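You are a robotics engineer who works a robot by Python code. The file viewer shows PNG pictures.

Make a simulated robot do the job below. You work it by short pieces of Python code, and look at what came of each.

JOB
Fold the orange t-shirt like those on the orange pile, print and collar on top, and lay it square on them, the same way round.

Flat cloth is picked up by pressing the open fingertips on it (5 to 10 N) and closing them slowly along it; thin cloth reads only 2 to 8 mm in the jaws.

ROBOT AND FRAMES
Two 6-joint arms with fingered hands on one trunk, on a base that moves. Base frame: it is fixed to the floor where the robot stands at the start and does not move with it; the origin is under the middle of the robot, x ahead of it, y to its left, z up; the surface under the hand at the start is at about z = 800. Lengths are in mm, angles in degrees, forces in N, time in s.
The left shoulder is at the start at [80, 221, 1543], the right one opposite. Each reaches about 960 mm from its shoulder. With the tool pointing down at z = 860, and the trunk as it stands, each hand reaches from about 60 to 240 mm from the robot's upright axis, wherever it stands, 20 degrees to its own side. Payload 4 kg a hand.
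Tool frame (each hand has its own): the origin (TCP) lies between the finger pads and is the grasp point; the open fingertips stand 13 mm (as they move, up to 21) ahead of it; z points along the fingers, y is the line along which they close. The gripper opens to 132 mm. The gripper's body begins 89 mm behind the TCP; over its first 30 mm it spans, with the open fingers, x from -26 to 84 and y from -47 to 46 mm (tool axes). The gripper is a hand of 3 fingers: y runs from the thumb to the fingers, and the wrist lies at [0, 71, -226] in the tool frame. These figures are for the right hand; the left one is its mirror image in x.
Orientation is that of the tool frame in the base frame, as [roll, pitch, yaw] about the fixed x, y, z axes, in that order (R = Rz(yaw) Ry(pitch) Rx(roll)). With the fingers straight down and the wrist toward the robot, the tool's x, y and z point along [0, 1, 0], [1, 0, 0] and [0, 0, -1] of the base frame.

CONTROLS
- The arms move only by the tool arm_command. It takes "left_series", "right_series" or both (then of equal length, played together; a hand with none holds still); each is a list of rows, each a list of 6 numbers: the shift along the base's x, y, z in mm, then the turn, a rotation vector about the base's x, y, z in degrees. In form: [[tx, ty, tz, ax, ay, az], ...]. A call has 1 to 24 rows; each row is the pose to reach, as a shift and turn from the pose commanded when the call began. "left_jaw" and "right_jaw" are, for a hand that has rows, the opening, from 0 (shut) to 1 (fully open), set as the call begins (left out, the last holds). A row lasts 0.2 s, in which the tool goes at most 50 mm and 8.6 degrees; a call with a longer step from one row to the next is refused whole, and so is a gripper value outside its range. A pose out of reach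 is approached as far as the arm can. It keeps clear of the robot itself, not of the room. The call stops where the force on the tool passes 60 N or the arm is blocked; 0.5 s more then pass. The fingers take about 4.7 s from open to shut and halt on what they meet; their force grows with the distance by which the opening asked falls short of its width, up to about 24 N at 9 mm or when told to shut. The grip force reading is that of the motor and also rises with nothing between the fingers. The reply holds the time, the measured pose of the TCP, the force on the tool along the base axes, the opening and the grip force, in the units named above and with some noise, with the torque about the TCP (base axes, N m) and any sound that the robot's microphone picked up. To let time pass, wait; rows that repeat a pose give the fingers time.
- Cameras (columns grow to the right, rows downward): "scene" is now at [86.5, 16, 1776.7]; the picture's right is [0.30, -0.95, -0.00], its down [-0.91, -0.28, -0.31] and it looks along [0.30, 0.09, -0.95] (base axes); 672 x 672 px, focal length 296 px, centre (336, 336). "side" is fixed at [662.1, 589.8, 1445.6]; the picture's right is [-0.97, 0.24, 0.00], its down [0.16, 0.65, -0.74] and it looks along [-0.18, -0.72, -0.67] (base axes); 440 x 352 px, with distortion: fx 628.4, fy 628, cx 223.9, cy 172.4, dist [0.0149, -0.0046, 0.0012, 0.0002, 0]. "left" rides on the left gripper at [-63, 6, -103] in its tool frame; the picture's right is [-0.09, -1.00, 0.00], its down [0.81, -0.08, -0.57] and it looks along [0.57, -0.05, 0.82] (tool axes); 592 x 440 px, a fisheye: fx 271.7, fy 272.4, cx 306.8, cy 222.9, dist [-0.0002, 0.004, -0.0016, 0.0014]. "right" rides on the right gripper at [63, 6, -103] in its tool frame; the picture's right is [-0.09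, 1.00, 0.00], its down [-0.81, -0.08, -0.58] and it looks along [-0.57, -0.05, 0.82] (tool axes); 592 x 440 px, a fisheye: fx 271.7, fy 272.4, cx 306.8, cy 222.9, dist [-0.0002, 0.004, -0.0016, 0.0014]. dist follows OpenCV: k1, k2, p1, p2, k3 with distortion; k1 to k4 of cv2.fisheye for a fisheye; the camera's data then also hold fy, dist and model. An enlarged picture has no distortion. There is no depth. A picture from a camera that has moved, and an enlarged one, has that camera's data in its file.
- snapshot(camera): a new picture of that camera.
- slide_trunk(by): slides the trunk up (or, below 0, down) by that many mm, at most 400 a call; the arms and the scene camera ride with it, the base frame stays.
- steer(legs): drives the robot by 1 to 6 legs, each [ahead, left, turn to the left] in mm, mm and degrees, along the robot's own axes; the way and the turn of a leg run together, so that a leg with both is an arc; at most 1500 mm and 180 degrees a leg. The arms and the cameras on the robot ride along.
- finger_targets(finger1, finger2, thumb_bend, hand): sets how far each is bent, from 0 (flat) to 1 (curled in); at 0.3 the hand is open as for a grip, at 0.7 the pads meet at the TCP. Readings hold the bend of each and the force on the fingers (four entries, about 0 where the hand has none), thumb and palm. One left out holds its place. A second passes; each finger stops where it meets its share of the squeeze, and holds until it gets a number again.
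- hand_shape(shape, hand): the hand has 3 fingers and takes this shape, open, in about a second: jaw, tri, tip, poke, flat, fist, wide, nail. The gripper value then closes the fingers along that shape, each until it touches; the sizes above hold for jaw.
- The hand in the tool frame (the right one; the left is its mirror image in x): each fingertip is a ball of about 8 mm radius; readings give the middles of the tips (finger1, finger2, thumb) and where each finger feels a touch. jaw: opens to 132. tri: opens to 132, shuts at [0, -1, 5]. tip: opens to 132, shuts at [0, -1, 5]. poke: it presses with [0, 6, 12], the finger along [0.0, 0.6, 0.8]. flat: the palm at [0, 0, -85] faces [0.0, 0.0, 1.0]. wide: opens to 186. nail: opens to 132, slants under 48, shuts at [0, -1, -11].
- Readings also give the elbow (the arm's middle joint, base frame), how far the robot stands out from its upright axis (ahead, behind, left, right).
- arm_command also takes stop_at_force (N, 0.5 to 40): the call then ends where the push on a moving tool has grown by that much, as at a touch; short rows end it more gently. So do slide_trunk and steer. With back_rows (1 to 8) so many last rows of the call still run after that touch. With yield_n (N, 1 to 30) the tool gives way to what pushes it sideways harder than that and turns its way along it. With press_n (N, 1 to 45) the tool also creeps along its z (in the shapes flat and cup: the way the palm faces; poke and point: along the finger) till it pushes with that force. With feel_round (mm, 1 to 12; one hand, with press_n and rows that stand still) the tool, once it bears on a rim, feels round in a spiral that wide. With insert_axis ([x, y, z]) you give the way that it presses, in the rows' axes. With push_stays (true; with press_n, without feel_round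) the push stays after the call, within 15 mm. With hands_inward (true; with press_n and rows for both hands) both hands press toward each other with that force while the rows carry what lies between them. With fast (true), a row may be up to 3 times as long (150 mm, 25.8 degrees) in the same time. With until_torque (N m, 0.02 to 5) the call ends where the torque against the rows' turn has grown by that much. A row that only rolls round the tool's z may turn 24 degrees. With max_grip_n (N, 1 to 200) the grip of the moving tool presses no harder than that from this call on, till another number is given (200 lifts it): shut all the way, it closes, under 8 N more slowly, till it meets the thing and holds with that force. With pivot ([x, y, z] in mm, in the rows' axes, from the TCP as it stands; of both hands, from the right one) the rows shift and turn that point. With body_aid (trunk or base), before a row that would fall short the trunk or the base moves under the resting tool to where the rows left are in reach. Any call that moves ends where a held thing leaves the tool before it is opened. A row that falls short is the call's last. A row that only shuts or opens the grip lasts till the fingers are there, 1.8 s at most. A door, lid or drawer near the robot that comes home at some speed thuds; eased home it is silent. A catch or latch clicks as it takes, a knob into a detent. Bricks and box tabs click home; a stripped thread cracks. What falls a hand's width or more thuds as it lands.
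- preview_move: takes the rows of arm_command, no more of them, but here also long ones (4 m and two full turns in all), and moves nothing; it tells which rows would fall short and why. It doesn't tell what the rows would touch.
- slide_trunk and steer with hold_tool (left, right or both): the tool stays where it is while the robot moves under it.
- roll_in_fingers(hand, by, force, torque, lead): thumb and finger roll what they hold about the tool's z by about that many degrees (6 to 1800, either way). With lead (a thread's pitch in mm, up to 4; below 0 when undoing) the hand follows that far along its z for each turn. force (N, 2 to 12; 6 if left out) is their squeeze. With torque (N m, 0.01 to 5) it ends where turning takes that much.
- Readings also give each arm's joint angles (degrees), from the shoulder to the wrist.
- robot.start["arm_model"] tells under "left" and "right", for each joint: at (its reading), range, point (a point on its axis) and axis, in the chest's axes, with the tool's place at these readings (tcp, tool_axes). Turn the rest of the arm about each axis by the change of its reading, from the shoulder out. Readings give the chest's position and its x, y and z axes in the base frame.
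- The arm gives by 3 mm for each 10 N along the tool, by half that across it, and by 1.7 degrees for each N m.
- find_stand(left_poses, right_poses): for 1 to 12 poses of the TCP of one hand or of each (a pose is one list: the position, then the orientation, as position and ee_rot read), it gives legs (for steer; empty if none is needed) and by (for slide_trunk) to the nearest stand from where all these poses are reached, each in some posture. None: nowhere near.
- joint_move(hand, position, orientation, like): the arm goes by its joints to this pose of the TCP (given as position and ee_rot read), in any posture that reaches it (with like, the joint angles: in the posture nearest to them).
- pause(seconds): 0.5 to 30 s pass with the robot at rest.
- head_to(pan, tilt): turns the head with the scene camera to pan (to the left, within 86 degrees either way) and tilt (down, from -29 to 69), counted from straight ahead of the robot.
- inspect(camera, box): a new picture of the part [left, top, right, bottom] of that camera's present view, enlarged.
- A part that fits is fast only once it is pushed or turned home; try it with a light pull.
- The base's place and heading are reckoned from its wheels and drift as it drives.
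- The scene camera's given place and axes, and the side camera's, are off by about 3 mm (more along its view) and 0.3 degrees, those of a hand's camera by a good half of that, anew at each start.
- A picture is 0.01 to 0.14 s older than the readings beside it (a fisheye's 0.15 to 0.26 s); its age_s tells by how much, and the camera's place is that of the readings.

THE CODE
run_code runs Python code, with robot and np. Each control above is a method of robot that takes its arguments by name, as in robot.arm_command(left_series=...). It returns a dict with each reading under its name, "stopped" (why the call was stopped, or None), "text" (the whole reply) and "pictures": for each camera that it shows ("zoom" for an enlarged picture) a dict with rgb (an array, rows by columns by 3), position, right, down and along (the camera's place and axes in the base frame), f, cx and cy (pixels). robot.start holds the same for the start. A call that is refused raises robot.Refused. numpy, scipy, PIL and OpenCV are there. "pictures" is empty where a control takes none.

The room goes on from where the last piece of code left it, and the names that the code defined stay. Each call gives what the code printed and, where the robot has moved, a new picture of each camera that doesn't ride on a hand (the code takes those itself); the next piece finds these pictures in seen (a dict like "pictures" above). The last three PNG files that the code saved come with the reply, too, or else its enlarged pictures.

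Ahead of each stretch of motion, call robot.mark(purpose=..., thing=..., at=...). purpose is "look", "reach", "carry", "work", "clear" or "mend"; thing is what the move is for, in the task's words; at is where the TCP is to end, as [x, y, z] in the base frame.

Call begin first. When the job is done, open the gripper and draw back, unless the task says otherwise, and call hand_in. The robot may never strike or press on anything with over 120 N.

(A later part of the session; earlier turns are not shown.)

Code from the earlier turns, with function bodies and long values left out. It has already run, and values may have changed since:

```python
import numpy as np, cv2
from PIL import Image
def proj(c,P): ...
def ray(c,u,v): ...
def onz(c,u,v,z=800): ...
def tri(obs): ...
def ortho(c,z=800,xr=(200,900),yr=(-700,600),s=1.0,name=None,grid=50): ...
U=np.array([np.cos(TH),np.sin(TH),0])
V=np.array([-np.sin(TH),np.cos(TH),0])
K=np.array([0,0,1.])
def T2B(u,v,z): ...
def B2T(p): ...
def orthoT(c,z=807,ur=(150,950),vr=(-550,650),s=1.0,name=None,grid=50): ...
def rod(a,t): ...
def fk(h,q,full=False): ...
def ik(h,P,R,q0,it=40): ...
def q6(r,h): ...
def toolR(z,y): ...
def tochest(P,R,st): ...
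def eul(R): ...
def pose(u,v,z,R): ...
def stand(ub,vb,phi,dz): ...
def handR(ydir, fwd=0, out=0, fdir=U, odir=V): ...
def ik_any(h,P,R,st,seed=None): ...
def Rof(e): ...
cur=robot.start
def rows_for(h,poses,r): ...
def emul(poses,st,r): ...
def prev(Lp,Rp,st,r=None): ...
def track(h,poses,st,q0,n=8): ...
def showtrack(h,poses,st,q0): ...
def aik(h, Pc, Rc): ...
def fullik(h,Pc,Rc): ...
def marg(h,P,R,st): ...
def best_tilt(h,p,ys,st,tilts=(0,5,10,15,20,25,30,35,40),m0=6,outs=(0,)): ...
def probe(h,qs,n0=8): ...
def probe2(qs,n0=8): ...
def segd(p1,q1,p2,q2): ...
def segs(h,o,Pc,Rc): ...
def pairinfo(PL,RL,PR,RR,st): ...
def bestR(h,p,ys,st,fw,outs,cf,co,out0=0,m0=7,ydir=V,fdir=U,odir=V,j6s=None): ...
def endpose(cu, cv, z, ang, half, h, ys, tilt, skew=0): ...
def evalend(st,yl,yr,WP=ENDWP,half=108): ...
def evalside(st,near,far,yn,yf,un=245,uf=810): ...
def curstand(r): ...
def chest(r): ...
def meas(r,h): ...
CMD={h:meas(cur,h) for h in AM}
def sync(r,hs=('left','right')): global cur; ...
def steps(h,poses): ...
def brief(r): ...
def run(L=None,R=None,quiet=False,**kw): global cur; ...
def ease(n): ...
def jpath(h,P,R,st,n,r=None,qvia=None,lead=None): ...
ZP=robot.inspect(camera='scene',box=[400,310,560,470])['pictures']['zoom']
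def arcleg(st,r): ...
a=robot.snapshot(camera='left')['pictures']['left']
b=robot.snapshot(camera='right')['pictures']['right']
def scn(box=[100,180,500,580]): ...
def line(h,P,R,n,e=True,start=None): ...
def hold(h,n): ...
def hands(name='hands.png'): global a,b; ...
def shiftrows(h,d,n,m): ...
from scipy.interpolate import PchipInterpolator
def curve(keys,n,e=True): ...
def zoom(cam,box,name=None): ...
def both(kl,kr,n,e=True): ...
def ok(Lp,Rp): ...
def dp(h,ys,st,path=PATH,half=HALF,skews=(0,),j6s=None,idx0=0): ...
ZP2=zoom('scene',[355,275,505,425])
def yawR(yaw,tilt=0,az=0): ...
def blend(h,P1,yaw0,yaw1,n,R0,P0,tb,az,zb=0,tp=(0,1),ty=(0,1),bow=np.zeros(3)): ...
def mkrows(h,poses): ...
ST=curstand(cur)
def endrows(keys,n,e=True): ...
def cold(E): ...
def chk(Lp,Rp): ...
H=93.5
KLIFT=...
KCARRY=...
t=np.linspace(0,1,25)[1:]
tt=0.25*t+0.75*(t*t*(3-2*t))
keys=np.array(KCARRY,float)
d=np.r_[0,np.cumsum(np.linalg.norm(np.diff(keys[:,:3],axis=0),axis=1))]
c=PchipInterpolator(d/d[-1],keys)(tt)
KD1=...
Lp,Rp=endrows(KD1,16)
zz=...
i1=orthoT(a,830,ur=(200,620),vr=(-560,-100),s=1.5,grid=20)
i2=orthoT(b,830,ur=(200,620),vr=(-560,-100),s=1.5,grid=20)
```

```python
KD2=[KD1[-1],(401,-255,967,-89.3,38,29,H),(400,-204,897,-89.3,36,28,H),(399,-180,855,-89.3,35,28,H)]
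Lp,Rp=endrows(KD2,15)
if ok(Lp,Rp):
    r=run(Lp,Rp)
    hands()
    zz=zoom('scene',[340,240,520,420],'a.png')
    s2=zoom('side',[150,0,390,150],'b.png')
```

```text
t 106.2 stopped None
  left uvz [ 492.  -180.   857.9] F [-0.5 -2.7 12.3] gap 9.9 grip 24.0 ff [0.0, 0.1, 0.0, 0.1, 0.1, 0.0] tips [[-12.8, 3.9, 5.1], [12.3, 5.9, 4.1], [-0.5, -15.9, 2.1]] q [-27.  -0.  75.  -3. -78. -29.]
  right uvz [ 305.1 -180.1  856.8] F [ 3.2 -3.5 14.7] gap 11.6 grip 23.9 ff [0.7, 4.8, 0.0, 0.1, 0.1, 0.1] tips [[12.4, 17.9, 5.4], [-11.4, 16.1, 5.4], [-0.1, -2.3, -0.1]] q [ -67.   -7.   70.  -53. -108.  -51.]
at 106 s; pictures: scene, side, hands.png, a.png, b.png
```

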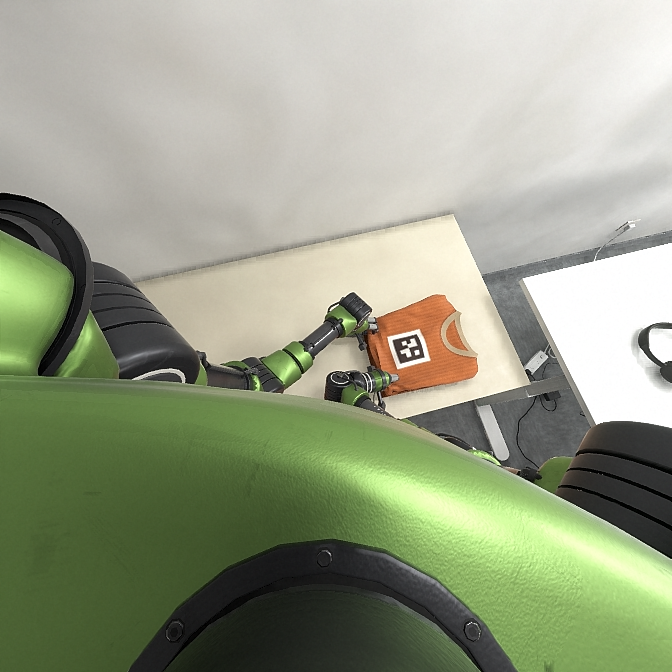

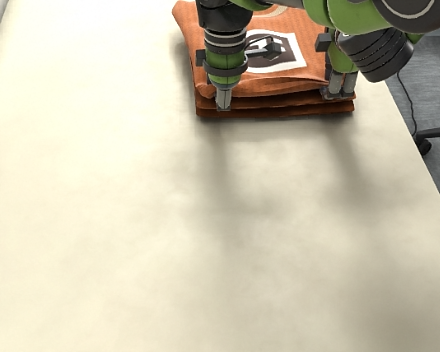

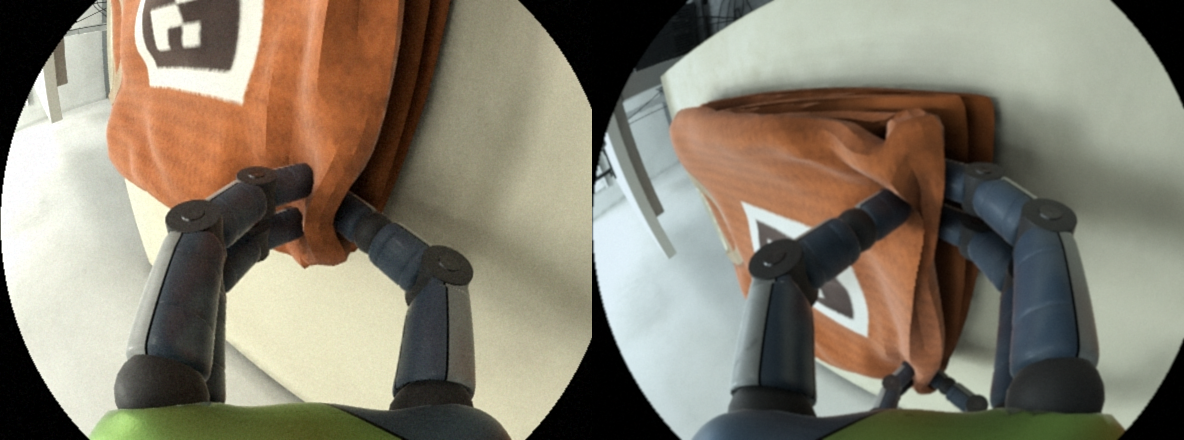

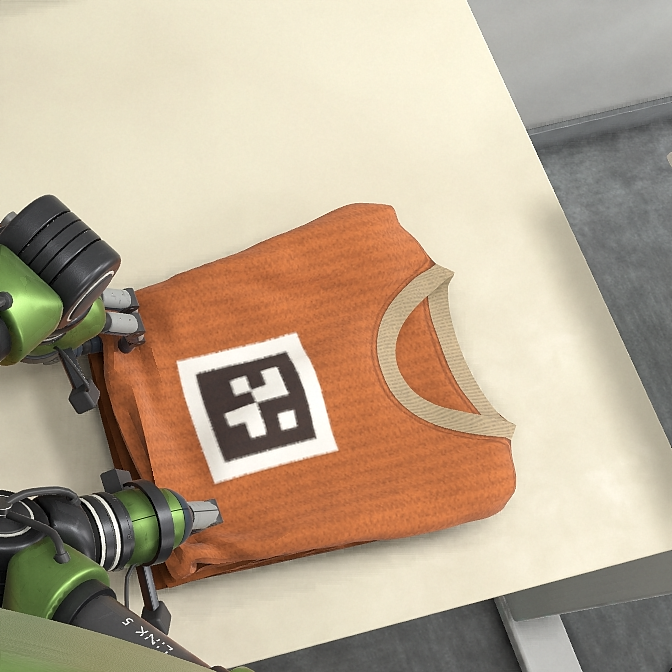

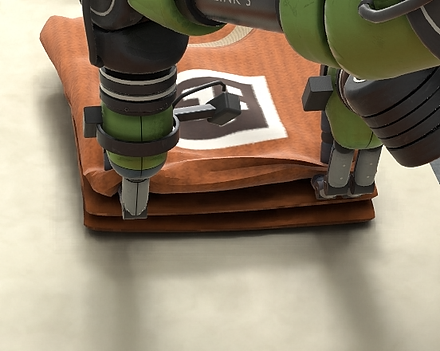

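```python
def outline(im,pts,ur,vr,s,col=(0,255,0)):
    p=np.array([[(vr[1]-v)*s,(ur[1]-u)*s] for u,v in pts]).round().astype(np.int32)
    cv2.polylines(im,[p],True,col,1);return im
# pile's top outline, seen earlier from this stand
def pilepts(z):
    P=[(536,-165),(534,-250),(541,-360),(545,-450),(541,-479),(495,-490),(476,-508),(405,-495),(332,-512),(318,-498),(271,-485),(267,-470),(267,-330),(266,-163),(400,-155),(525,-160)]
    C=B2T(ZP2['position']);return [tuple((C+(np.array([u,v,830])-C)*(z-C[2])/(830-C[2]))[:2]) for u,v in P]
ur,vr=(220,600),(-570,-100)
im=orthoT(zz,860,ur=ur,vr=vr,s=2.2,grid=20);Image.fromarray(outline(im,pilepts(836),ur,vr,2.2)).save('a.png')
sd=robot.snapshot(camera='side')['pictures']['side']
print('far shoulder',B2T(tri([(zz,390,206),(s2,45,17)])[0]).round(0))
print('print near-left',B2T(tri([(zz,216,484),(s2,288,135)])[0]).round(0),'near-right',B2T(tri([(zz,340,451),(s2,264,77)])[0]).round(0))
```

```text
far shoulder [ 555. -469.  862.]
print near-left [ 338. -222.  859.] near-right [ 339. -341.  853.]
at 106 s; pictures: a.png
```

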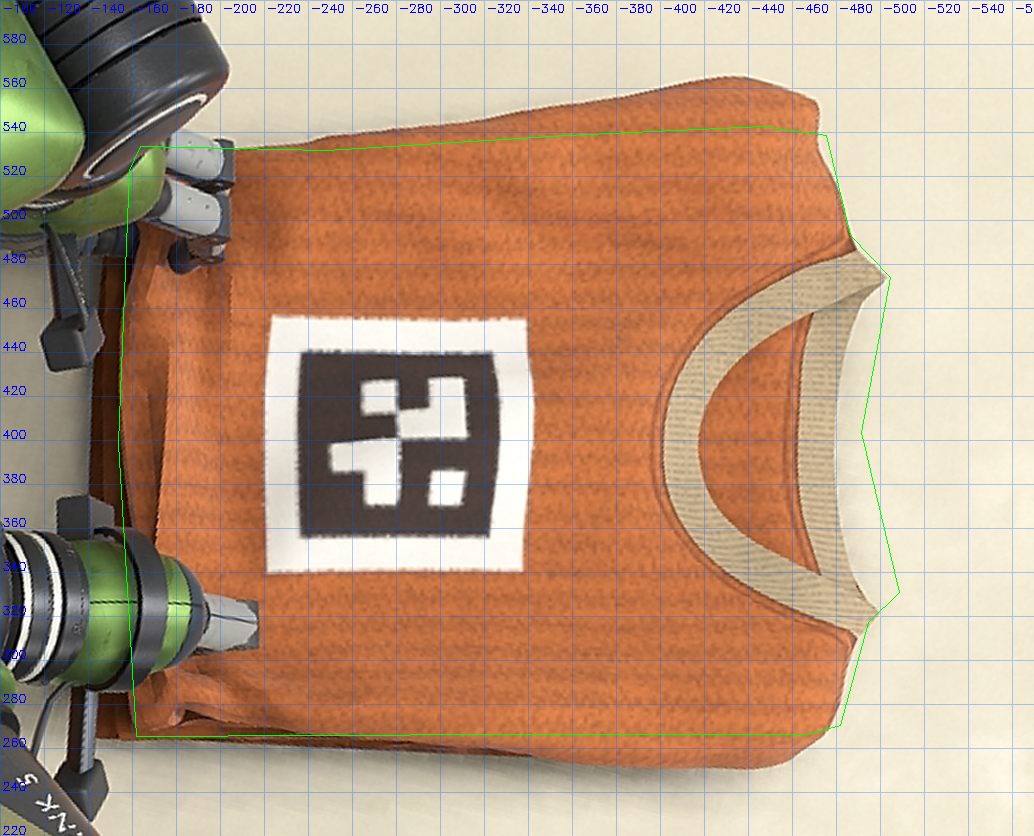

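```python
k0=KD2[-1]
K1=[k0,(399,-178,864,-89.3,34,27,H),(399,-174,870,-89.3,33,26,H)]
K2=[K1[-1],(399,-150,876,-89.3,30,23,H),(399,-125,892,-89.3,27,20,H),(399,-105,930,-89.3,25,17,H)]
L1,R1=endrows(K1,5,False);L2,R2=endrows(K2,7,False)
chk(L1+L2,R1+R2)
if ok(L1+L2,R1+R2):
    robot.mark(purpose='clear',thing='let go of the folded t-shirt',at=[*map(float,L2[-1][0])])
    r=run(L1+L2,R1+R2,left_jaw=0.3,right_jaw=0.3)
    hands()
    zz=zoom('scene',[340,250,510,420]);s2=zoom('side',[150,0,390,150],'b.png')
    im=orthoT(zz,860,ur=ur,vr=vr,s=2.2,grid=20);Image.fromarray(outline(im,pilepts(836),ur,vr,2.2)).save('a.png')
```

```text
L [35, 34, 33, 32, 31, 29, 26, 24, 21, 18, 16, 13]
R [7, 6, 6, 6, 6, 5, 4, 3, 1, 0, -1, -2]
clear [44, 43, 41, 39, 38, 32, 27, 21, 15, 9, 3, -3]
col [176, 176, 175, 174, 174, 170, 166, 162, 158, 155, 153, 151]
right hand would fall short: row 11, 12 (row 11: joint 5 at its end (1 is at the shoulder); short by 5.0 mm and 0.0 degrees; the last pose is in reach with the trunk moved by -650.0 mm; with body_aid the robot looks for a place from which the rows are in reach)
left fingertips at the last pose, as now bent (base frame): [[457.0, -182.0, 924.0], [480.0, -187.0, 926.0], [471.0, -165.0, 919.0]]
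right fingertips at the last pose, as now bent (base frame): [[275.0, -136.0, 918.0], [299.0, -140.0, 918.0], [284.0, -156.0, 928.0]] ((np.float64(15.021463922470774), np.float64(1.7478355145048574)), (np.float64(15.021463922470774), np.float64(1.747835514504865)))
at 106 s; pictures: scene, side
```

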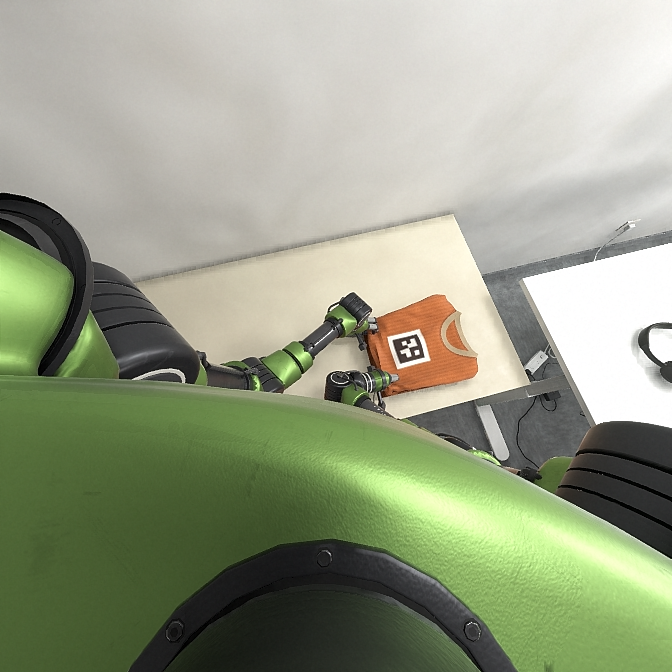

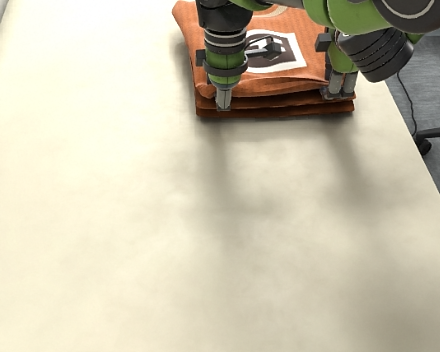

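```python
K2=[K1[-1],(399,-150,877,-89.3,30,19,H),(399,-128,893,-89.3,26,10,H),(402,-112,930,-89.3,22,2,H+4)]
L2,R2=endrows(K2,7,False)
chk(L1+L2,R1+R2)
if ok(L1+L2,R1+R2):
    robot.mark(purpose='clear',thing='let go of the folded t-shirt',at=[*map(float,L2[-1][0])])
    r=run(L1+L2,R1+R2,left_jaw=0.3,right_jaw=0.3)
    hands()
    zz=zoom('scene',[340,250,510,420]);s2=zoom('side',[150,0,390,150],'b.png')
    im=orthoT(zz,860,ur=ur,vr=vr,s=2.2,grid=20);Image.fromarray(outline(im,pilepts(836),ur,vr,2.2)).save('a.png')
```

```text
L [35, 34, 33, 32, 31, 29, 26, 23, 20, 17, 13, 10]
R [7, 6, 6, 6, 6, 6, 7, 8, 8, 9, 8, 8]
clear [44, 43, 41, 39, 38, 30, 24, 18, 14, 13, 14, 15]
col [176, 176, 175, 174, 174, 169, 166, 163, 161, 160, 159, 160]
t 109.9 stopped None
  left uvz [ 498.1 -109.9  927.7] F [ 0.2 -0.2 -0.4] gap 39.9 grip 0.0 ff [0.0, 0.0, 0.0, 0.1, 0.0, 0.1] tips [[-11.9, 27.4, 5.1], [12.0, 28.1, 5.2], [0.1, -28.8, 3.8]] q [ -24.   -5.   94.  -10. -104.  -34.]
  right uvz [ 303.8 -114.   927.3] F [ 0.1  0.  -0.6] gap 39.9 grip 0.0 ff [0.1, 0.1, 0.0, 0.0, 0.0, 0.1] tips [[11.6, 28.9, 5.2], [-12.2, 27.4, 5.6], [0.0, -27.8, 4.3]] q [ -63.  -16.  102.  -37. -107.  -64.]
at 110 s; pictures: scene, side, hands.png, b.png, a.png
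```

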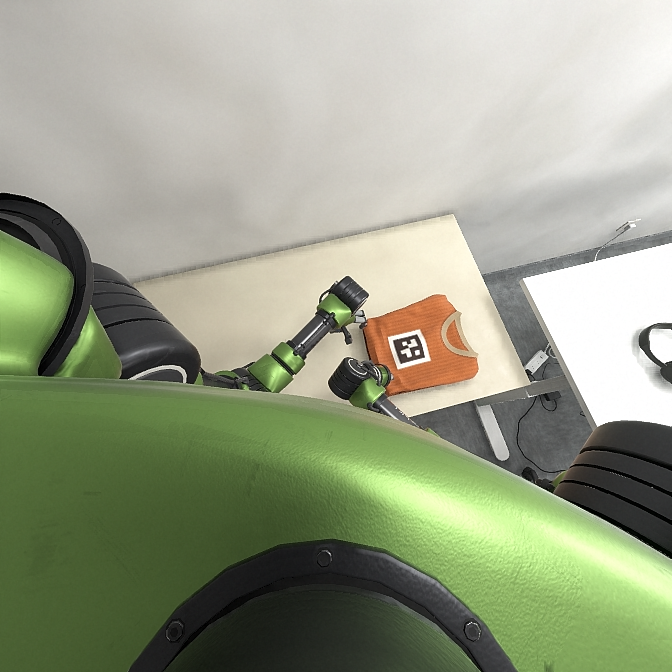

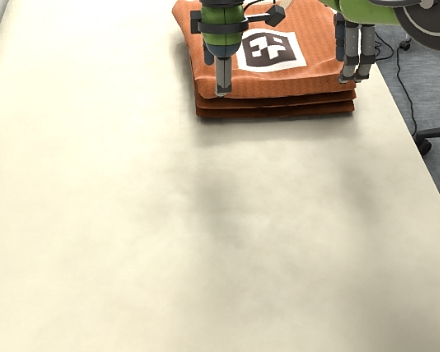

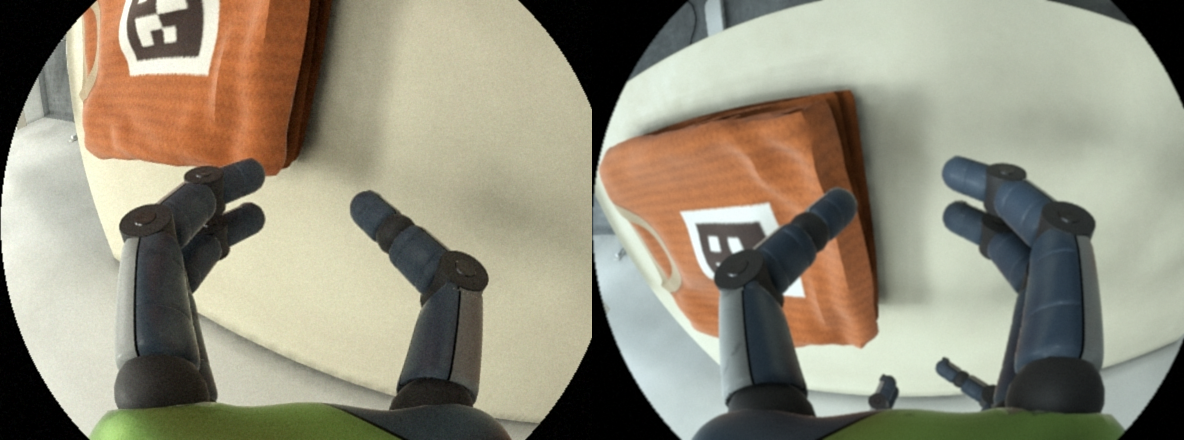

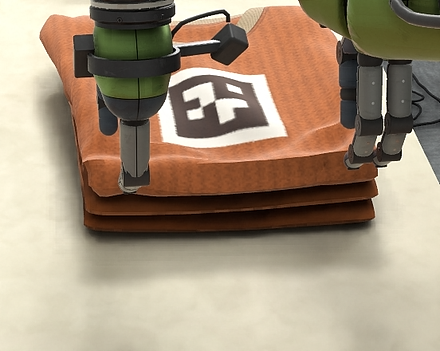

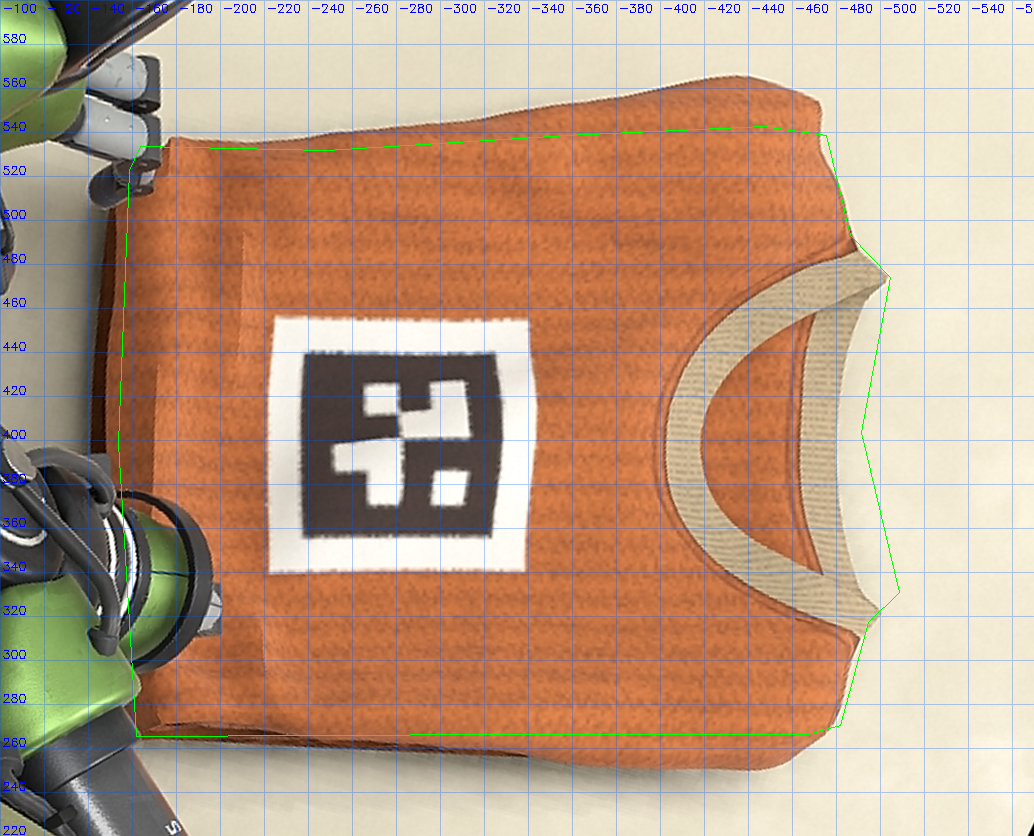

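```python
h1=zoom('left',[70,20,320,220]);h2=zoom('right',[0,70,280,360])
Image.fromarray(np.hstack([h1['rgb'],h2['rgb']])).save('a.png')
s3=zoom('side',[160,0,250,125]);Image.fromarray(s3['rgb']).resize((s3['rgb'].shape[1]*2,s3['rgb'].shape[0]*2),Image.BICUBIC).save('b.png')
z4=zoom('scene',[385,280,500,400],'c.png')
print(s3['rgb'].shape,h1['rgb'].shape)
```

```text
(351, 440, 3) (592, 592, 3)
at 110 s; pictures: a.png, b.png, c.png
```

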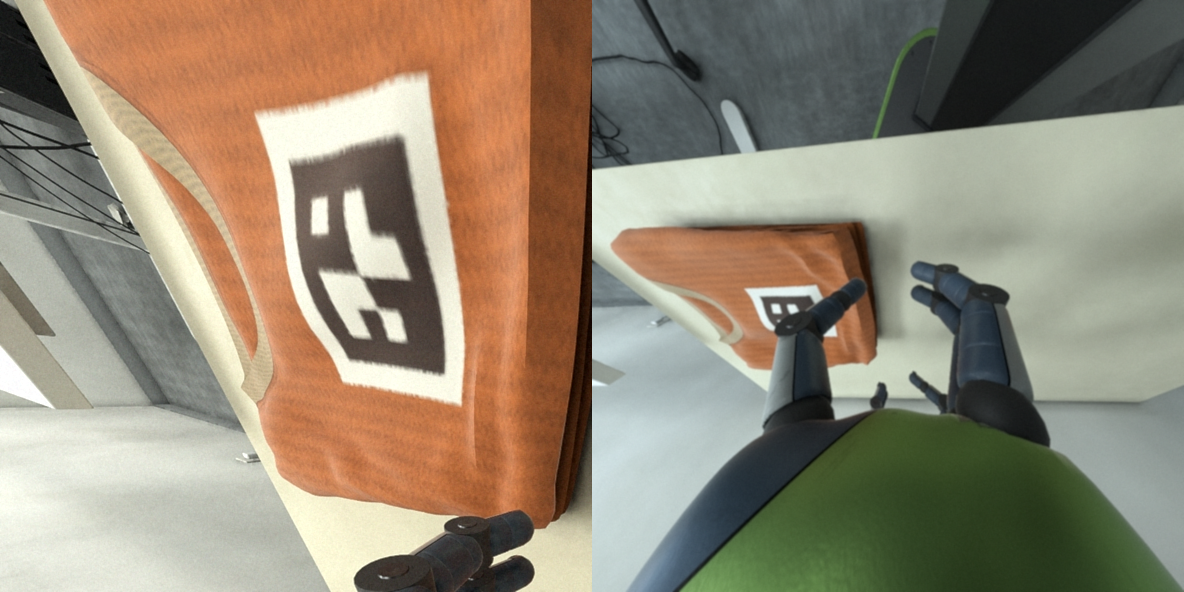

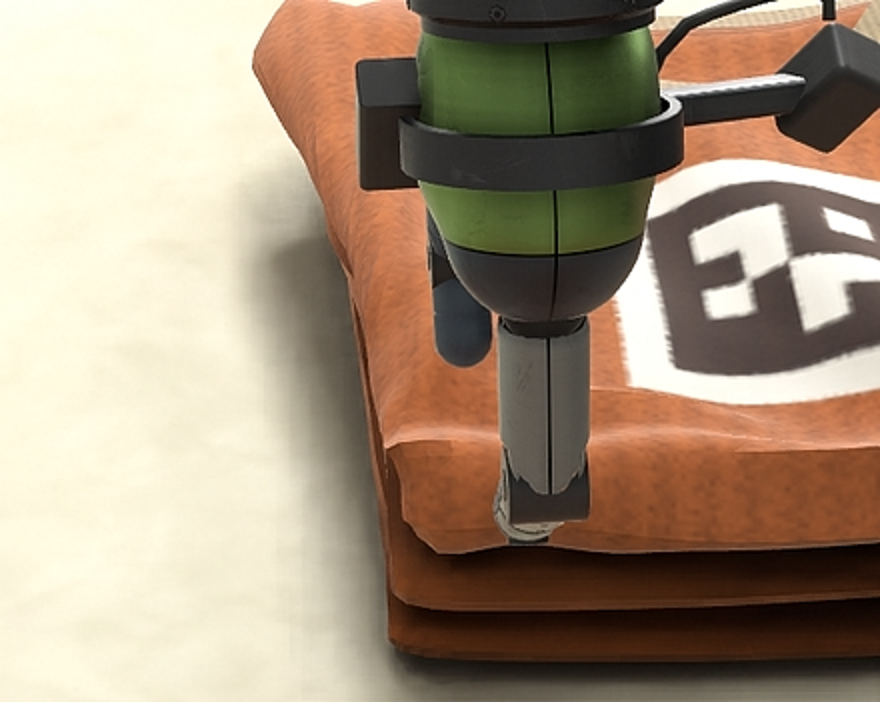

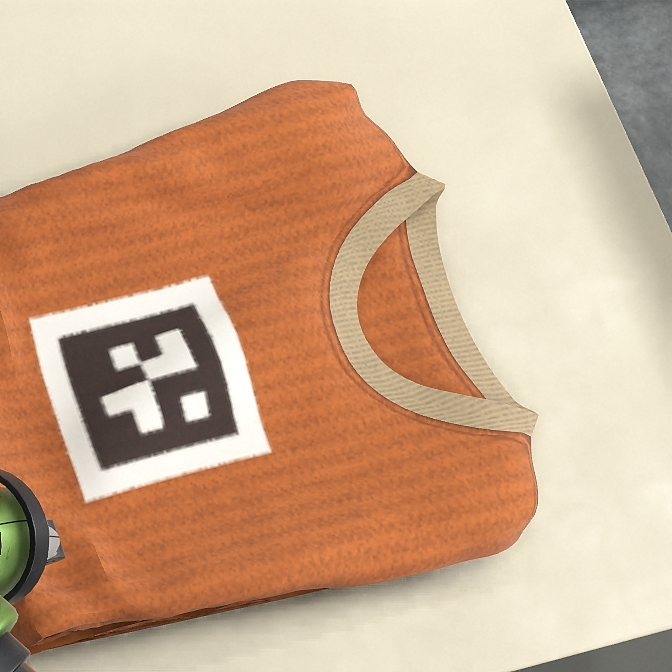

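```python
def T(obs): 
    p,e=tri(obs);return B2T(p).round(0),np.round(e,1)
print('far bulge',T([(z4,298,80),(s3,253/2,65/2)]))
print('far shoulder corner',T([(z4,351,85),(s3,288/2,2/2)]))
print('collar tip far',T([(z4,444,186),(h1,243,385)]))
print('collar front',T([(z4,331,300),(h1,240,230)]))
print('print far-right',T([(z4,208,276),(h1,343,380)]),'far-left',T([(z4,30,318),(h1,462,404)]))
print('print near-right',T([(z4,271,452),(h1,256,113)]),'near-left',T([(z4,85,501),(h1,428,72)]))
# near bulge: where the outlines of two views agree
for z in (835,845,855,865,875):
    print(z,B2T(onz(z4,490,555,z)).round(0),B2T(onz(h2,630-592,229,z)).round(0),B2T(onz(h2,650-592,228,z)).round(0))
# pile outline in all, from the first pictures
print('pile far top',B2T(onz(ZP,0,0,834)).round(0) if False else '', 'lower near corner',B2T(onz(ZP2,*proj(ZP2,T2B(254,-450,830)),815)).round(0))
```

```text
far bulge (array([ 565., -442.,  856.]), array([1.7, 1.7]))
far shoulder corner (array([ 550., -469.,  865.]), array([0.8, 0.8]))
collar tip far (array([ 474., -512.,  842.]), array([3.7, 3.7]))
collar front (array([ 397., -393.,  866.]), array([22.8, 22.8]))
print far-right (array([ 454., -342.,  853.]), array([2.5, 2.5])) far-left (array([ 455., -226.,  856.]), array([1.9, 1.9]))
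print near-right (array([ 339., -339.,  855.]), array([1.7, 1.7])) near-left (array([ 340., -222.,  858.]), array([1.2, 1.2]))
835 [ 251. -452.  835.] [ 245. -464.  835.] [ 246. -434.  835.]
845 [ 251. -447.  845.] [ 245. -446.  845.] [ 246. -417.  845.]
855 [ 250. -442.  855.] [ 245. -427.  855.] [ 246. -400.  855.]
865 [ 250. -438.  865.] [ 244. -409.  865.] [ 245. -383.  865.]
875 [ 249. -433.  875.] [ 244. -390.  875.] [ 245. -366.  875.]
pile far top  lower near corner [ 255. -458.  815.]
at 110 s; pictures: none, as the robot has not moved
```

```python
def toolpt(h,px,py,x):
    c=a if h=='left' else b;P,R=meas(cur,h);o=R.T@(c['position']-P);d=R.T@ray(c,px,py);return (o+d*(x-o[0])/d[0]).round(0)
print('left thumb knuckle (shut)',toolpt('left',432,260,-10),'finger knuckles',toolpt('left',190,215,-22),toolpt('left',250,176,-21),'thumb last joint',toolpt('left',357,228,-8))
print('right thumb knuckle',toolpt('right',768-592,260,10),'finger knuckles',toolpt('right',1022-592,216,22),toolpt('right',956-592,174,21))
def padR(ys,tilt,yaw=0): return rod(K,np.radians(yaw))@rod(np.cross(-K,-V),np.radians(tilt))@toolR(-K,-ys*V)
for t in (0,15,25,35,42,50):
    print(t,[ (int(m[0]),m[1] and m[1]['q'].round(0).tolist()) for m in (marg('left',T2B(590,-450,856),padR(1,t),ST),marg('right',T2B(225,-450,852),padR(-1,t),ST))])
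```

```text
left thumb knuckle (shut) [-10. -40. -41.] finger knuckles [-22.  34. -43.] [-21.  22. -16.] thumb last joint [ -8. -17. -24.]
right thumb knuckle [ 10. -43. -41.] finger knuckles [ 22.  36. -43.] [ 21.  22. -13.]
0 [(-99, None), (47, [21.0, -16.0, 88.0, -34.0, -45.0, -124.0])]
15 [(-99, None), (46, [11.0, -20.0, 87.0, -62.0, -42.0, -94.0])]
25 [(-99, None), (45, [4.0, -20.0, 82.0, -81.0, -48.0, -74.0])]
35 [(-99, None), (46, [-3.0, -19.0, 75.0, -93.0, -58.0, -59.0])]
42 [(-99, None), (41, [-8.0, -17.0, 69.0, -99.0, -66.0, -51.0])]
50 [(-99, None), (31, [-13.0, -14.0, 59.0, -104.0, -76.0, -43.0])]
at 110 s; pictures: none, as the robot has not moved
```

```python
RLp=padR(1,47,9);RRp=padR(-1,0,12)
for dz in (-110,-130,-150):
    st=(*ST[:3],dz);out=[]
    for u in (598,565):
        pi=pairinfo(T2B(u,-447,854),RLp,T2B(222 if u>590 else 250,-420,846),RRp,st)
        out.append(pi and (pi[0]['q'].round(0).tolist(),pi[1]['q'].round(0).tolist(),round(pi[2]),round(cold(pi[1]['E']))))
    print(dz,out)
DZ2=-130-ST[3];print(DZ2)
PLh=T2B(598,-447,854-DZ2);PRh=T2B(222,-420,846-DZ2)
Lp=line('left',PLh,RLp,14);Rp=line('right',PRh,RRp,14)
chk(Lp,Rp);print([round(cold(marg('right',*p,ST)[1]['E'])) for p in Rp]);print(ok(Lp,Rp))
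st=(*ST[:3],-130)
Le=emul([(T2B(565,-447,854),RLp),(T2B(600,-447,860),RLp),(T2B(605,-430,980),RLp)],st,cur);Re=emul([(T2B(250,-420,846),RRp),(T2B(220,-420,852),RRp),(T2B(215,-420,960),RRp)],st,cur)
print(robot.preview_move(left_series=mkrows('left',Lp+Le),right_series=mkrows('right',Rp+Re))['text'][:500])
```

```text
-110 [([-30.0, 39.0, 39.0, 2.0, -72.0, -19.0], [20.0, -25.0, 120.0, -19.0, -60.0, -150.0], 222, 55), ([-33.0, 35.0, 46.0, 2.0, -75.0, -16.0], [14.0, -22.0, 118.0, -22.0, -63.0, -144.0], 172, 73)]
-130 [([-30.0, 37.0, 45.0, 2.0, -76.0, -19.0], [20.0, -25.0, 124.0, -18.0, -63.0, -151.0], 221, 55), ([-33.0, 34.0, 52.0, 2.0, -79.0, -16.0], [14.0, -22.0, 122.0, -21.0, -66.0, -146.0], 172, 74)]
-150 [([-30.0, 36.0, 50.0, 2.0, -80.0, -19.0], [20.0, -25.0, 127.0, -18.0, -66.0, -152.0], 220, 56), ([-33.0, 33.0, 56.0, 2.0, -83.0, -16.0], [14.0, -22.0, 125.0, -21.0, -69.0, -147.0], 172, 75)]
-172.29999999999995
L [10, 11, 12, 13, 14, 16, 18, 20, 23, 26, 29, 27, 22, 18]
R [9, 11, 14, 17, 22, 27, 27, 25, 24, 23, 23, 23, 23, 21]
clear [24, 36, 50, 66, 83, 101, 120, 138, 156, 172, 188, 201, 212, 221]
col [165, 172, 182, 193, 207, 222, 239, 256, 274, 292, 309, 324, 338, 349]
[186, 190, 193, 194, 191, 183, 168, 147, 122, 98, 79, 66, 58, 55]
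True
right hand would fall short: row 17 (row 17: the arm would meet the robot's body; short by 98.0 mm and 0.0 degrees; another posture of the arm reaches the last pose; with body_aid the robot looks for a place from which the rows are in reach)
left fingertips at the last pose, as now bent (base frame): [[516.0, -535.0, 1166.0], [540.0, -535.0, 1166.0], [528.0, -495.0, 1125.0]]
right fingertips at the last pose, as now bent (base frame): [[130.0, -417.0, 1124.0], [154.0, -415.0, 1124.0], [146.0, -4
at 110 s; pictures: scene, side
```

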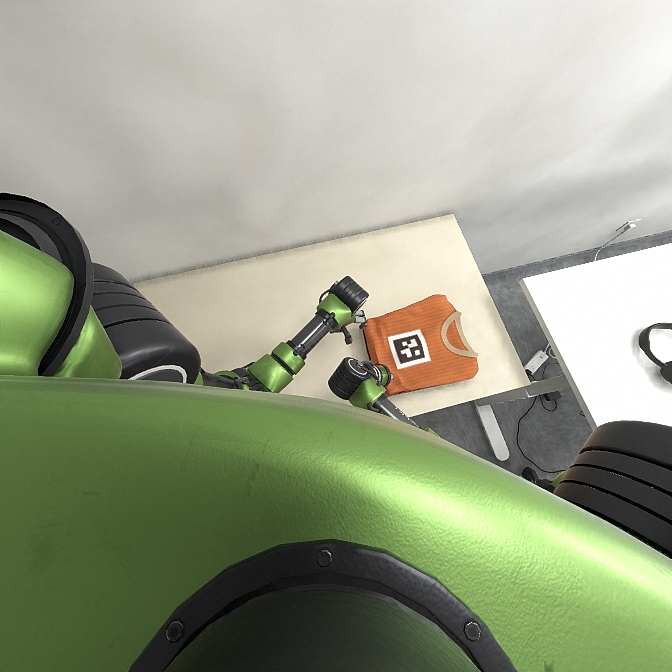

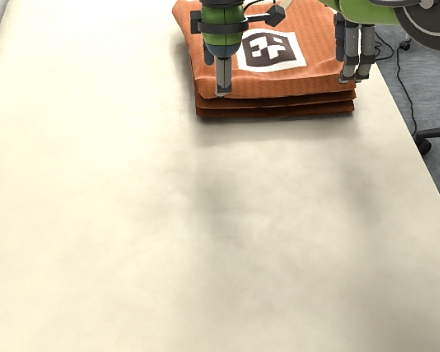

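```python
RRp=rod(np.cross(K,U),np.radians(8))@padR(-1,0,12)
DZ2=-115-ST[3]
PLh=T2B(598,-447,854-DZ2);PRh=T2B(222,-420,847-DZ2)
Lp=line('left',PLh,RLp,14);Rp=line('right',PRh,RRp,14)
print([round(cold(marg('right',*p,ST)[1]['E'])) for p in Rp])
if ok(Lp,Rp):
    robot.mark(purpose='reach',thing='side edges of the folded t-shirt at its shoulders',at=[*map(float,T2B(598,-447,854))])
    r=run(Lp,Rp,left_jaw=0.0,quiet=True)
    dz=854-r['left_position'][2]
    print(dz,r['right_position'][2]+dz)
    r=robot.slide_trunk(by=float(dz));sync(r);brief(r)
    hands()
    zz=zoom('scene',[360,220,560,420]);im=orthoT(zz,855,ur=(180,640),vr=vr,s=2,grid=20);Image.fromarray(outline(im,pilepts(836),(180,640),vr,2)).save('a.png')
    s2=zoom('side',[130,0,370,130],'b.png')
```

```text
[185, 188, 190, 189, 184, 175, 161, 143, 124, 106, 91, 81, 77, 76]
-154.29999999999995 847.6
t 116.5 stopped None
  left uvz [ 596.3 -446.7  854.2] F [-0.1 -0.1 -0.7] gap 0.0 grip 3.3 ff [0.0, 0.1, 0.1, 0.0, 0.0, 0.0] tips [[-12.0, 4.3, 5.1], [11.7, 4.3, 4.6], [0.3, -4.5, 2.6]] q [-31.  39.  40.   2. -73. -18.]
  right uvz [ 221.8 -420.7  847.9] F [ 0.4  0.3 -0.4] gap 39.9 grip 0.0 ff [0.0, 0.1, 0.0, 0.1, 0.0, 0.1] tips [[11.6, 28.9, 5.2], [-12.2, 27.4, 5.6], [0.0, -27.8, 4.3]] q [  14.  -22.  119.  -27.  -68. -148.]
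at 116 s; pictures: scene, side, hands.png, a.png, b.png
```

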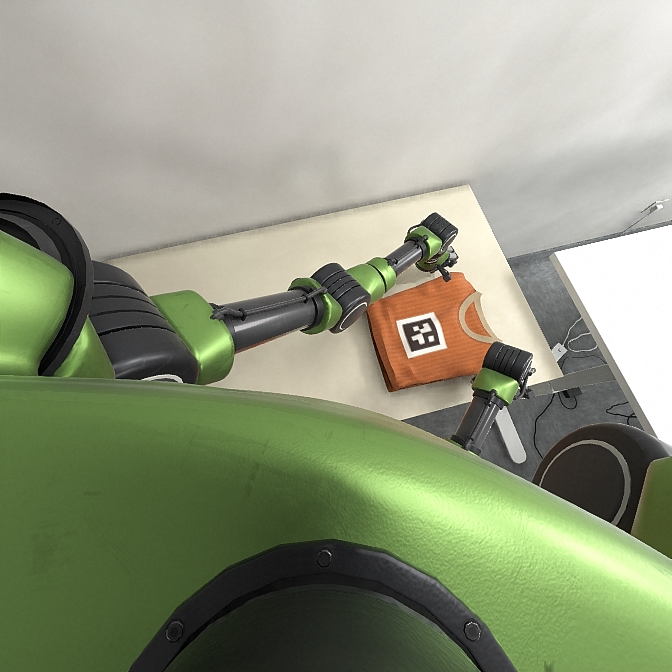

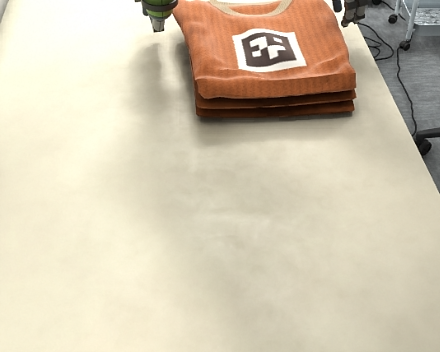

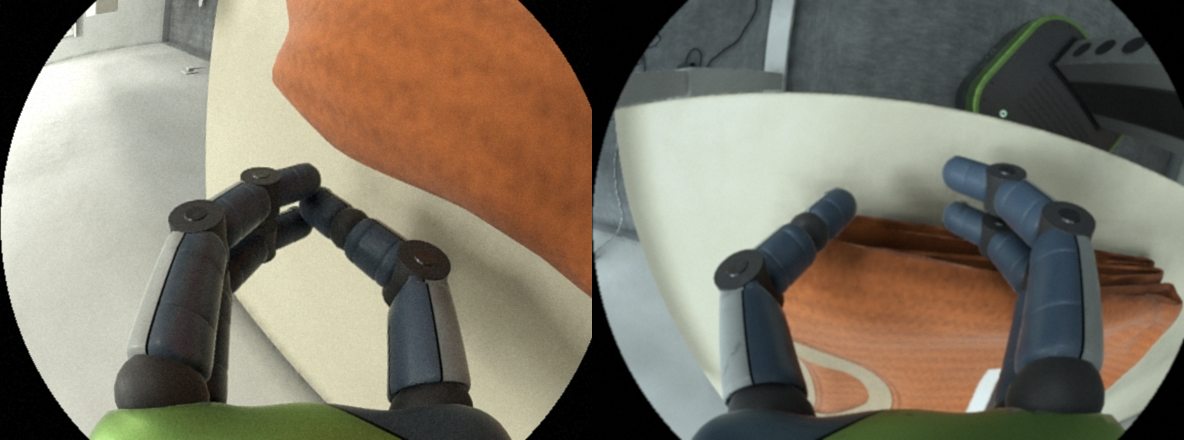

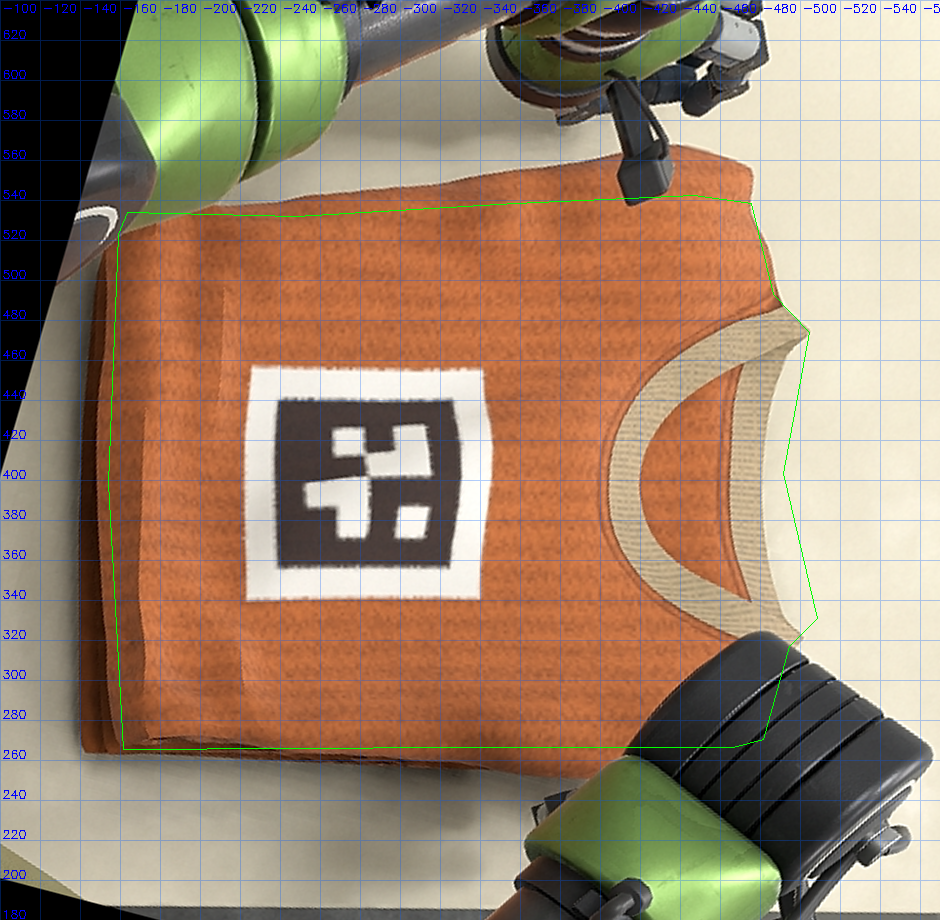

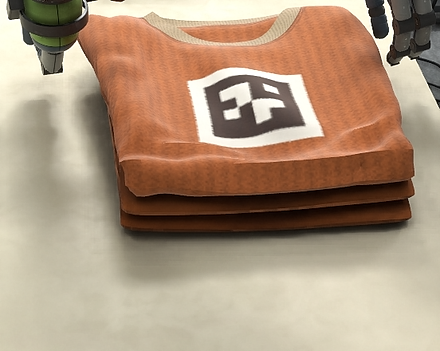

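```python
def onu(c,px,py,u):
    o=B2T(c['position']);d=B2T(ray(c,px,py));return (o+d*(u-o[0])/d[0]).round(0)
h2=zoom('right',[190,170,450,330],'a.png')
for p in ((255,243),(290,250),(340,258),(400,272)): print('near',p,[onu(b,*p,u).tolist() for u in (246,252)])
for p in ((275,75),(335,148),(380,175),(450,203)): print('far',p,[B2T(onz(a,*p,z)).round(0).tolist() for z in (845,855,865)])
print(T([(a,273,76),(z4,351,85)]))
```

```text
near (255, 243) [[246.0, -444.0, 842.0], [252.0, -445.0, 833.0]]
near (290, 250) [[246.0, -426.0, 845.0], [252.0, -426.0, 836.0]]
near (340, 258) [[246.0, -402.0, 849.0], [252.0, -400.0, 840.0]]
near (400, 272) [[246.0, -373.0, 857.0], [252.0, -368.0, 849.0]]
far (275, 75) [[551.0, -493.0, 845.0], [547.0, -480.0, 855.0], [544.0, -467.0, 865.0]]
far (335, 148) [[569.0, -447.0, 845.0], [563.0, -440.0, 855.0], [558.0, -433.0, 865.0]]
far (380, 175) [[568.0, -424.0, 845.0], [562.0, -420.0, 855.0], [557.0, -416.0, 865.0]]
far (450, 203) [[561.0, -397.0, 845.0], [556.0, -396.0, 855.0], [552.0, -395.0, 865.0]]
(array([ 547., -468.,  866.]), array([3.1, 3.1]))
at 116 s; pictures: a.png
```

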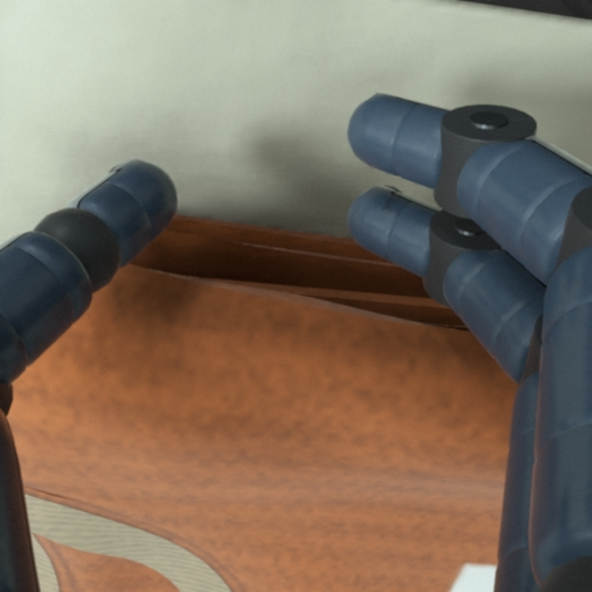

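```python
robot.mark(purpose='work',thing='square the t-shirt\'s shoulder edges with the pile',at=[*map(float,T2B(562,-447,854))])
Lp=line('left',T2B(562,-447,854),CMD['left'][1],8,False);Rp=line('right',T2B(247,-420.7,847.5),CMD['right'][1],8,False)
if ok(Lp,Rp):
    r=run(Lp,Rp,stop_at_force=4)
    hands()
    zz=zoom('scene',[360,220,560,420]);im=orthoT(zz,855,ur=(180,640),vr=vr,s=2,grid=20);Image.fromarray(outline(im,pilepts(836),(180,640),vr,2)).save('a.png')
    s2=zoom('side',[130,0,370,130],'b.png')
```

```text
t 118.7 stopped None
  left uvz [ 562.4 -447.3  854. ] F [-0.1 -0.4  0. ] gap 0.0 grip 24.1 ff [0.0, 0.0, 0.0, 0.0, 0.1, 0.0] tips [[-11.5, -0.1, 4.0], [12.3, 0.7, 3.7], [0.5, -2.3, 1.5]] q [-34.  35.  47.   2. -76. -15.]
  right uvz [ 246.1 -420.8  847.1] F [-1.3 -0.1 -0.1] gap 40.3 grip 0.2 ff [0.1, 0.0, 0.1, 0.0, 0.0, 0.0] tips [[11.6, 28.9, 5.2], [-12.2, 27.4, 5.6], [0.4, -29.0, 4.4]] q [  10.  -19.  117.  -28.  -71. -144.]
at 119 s; pictures: scene, side, hands.png, a.png, b.png
```

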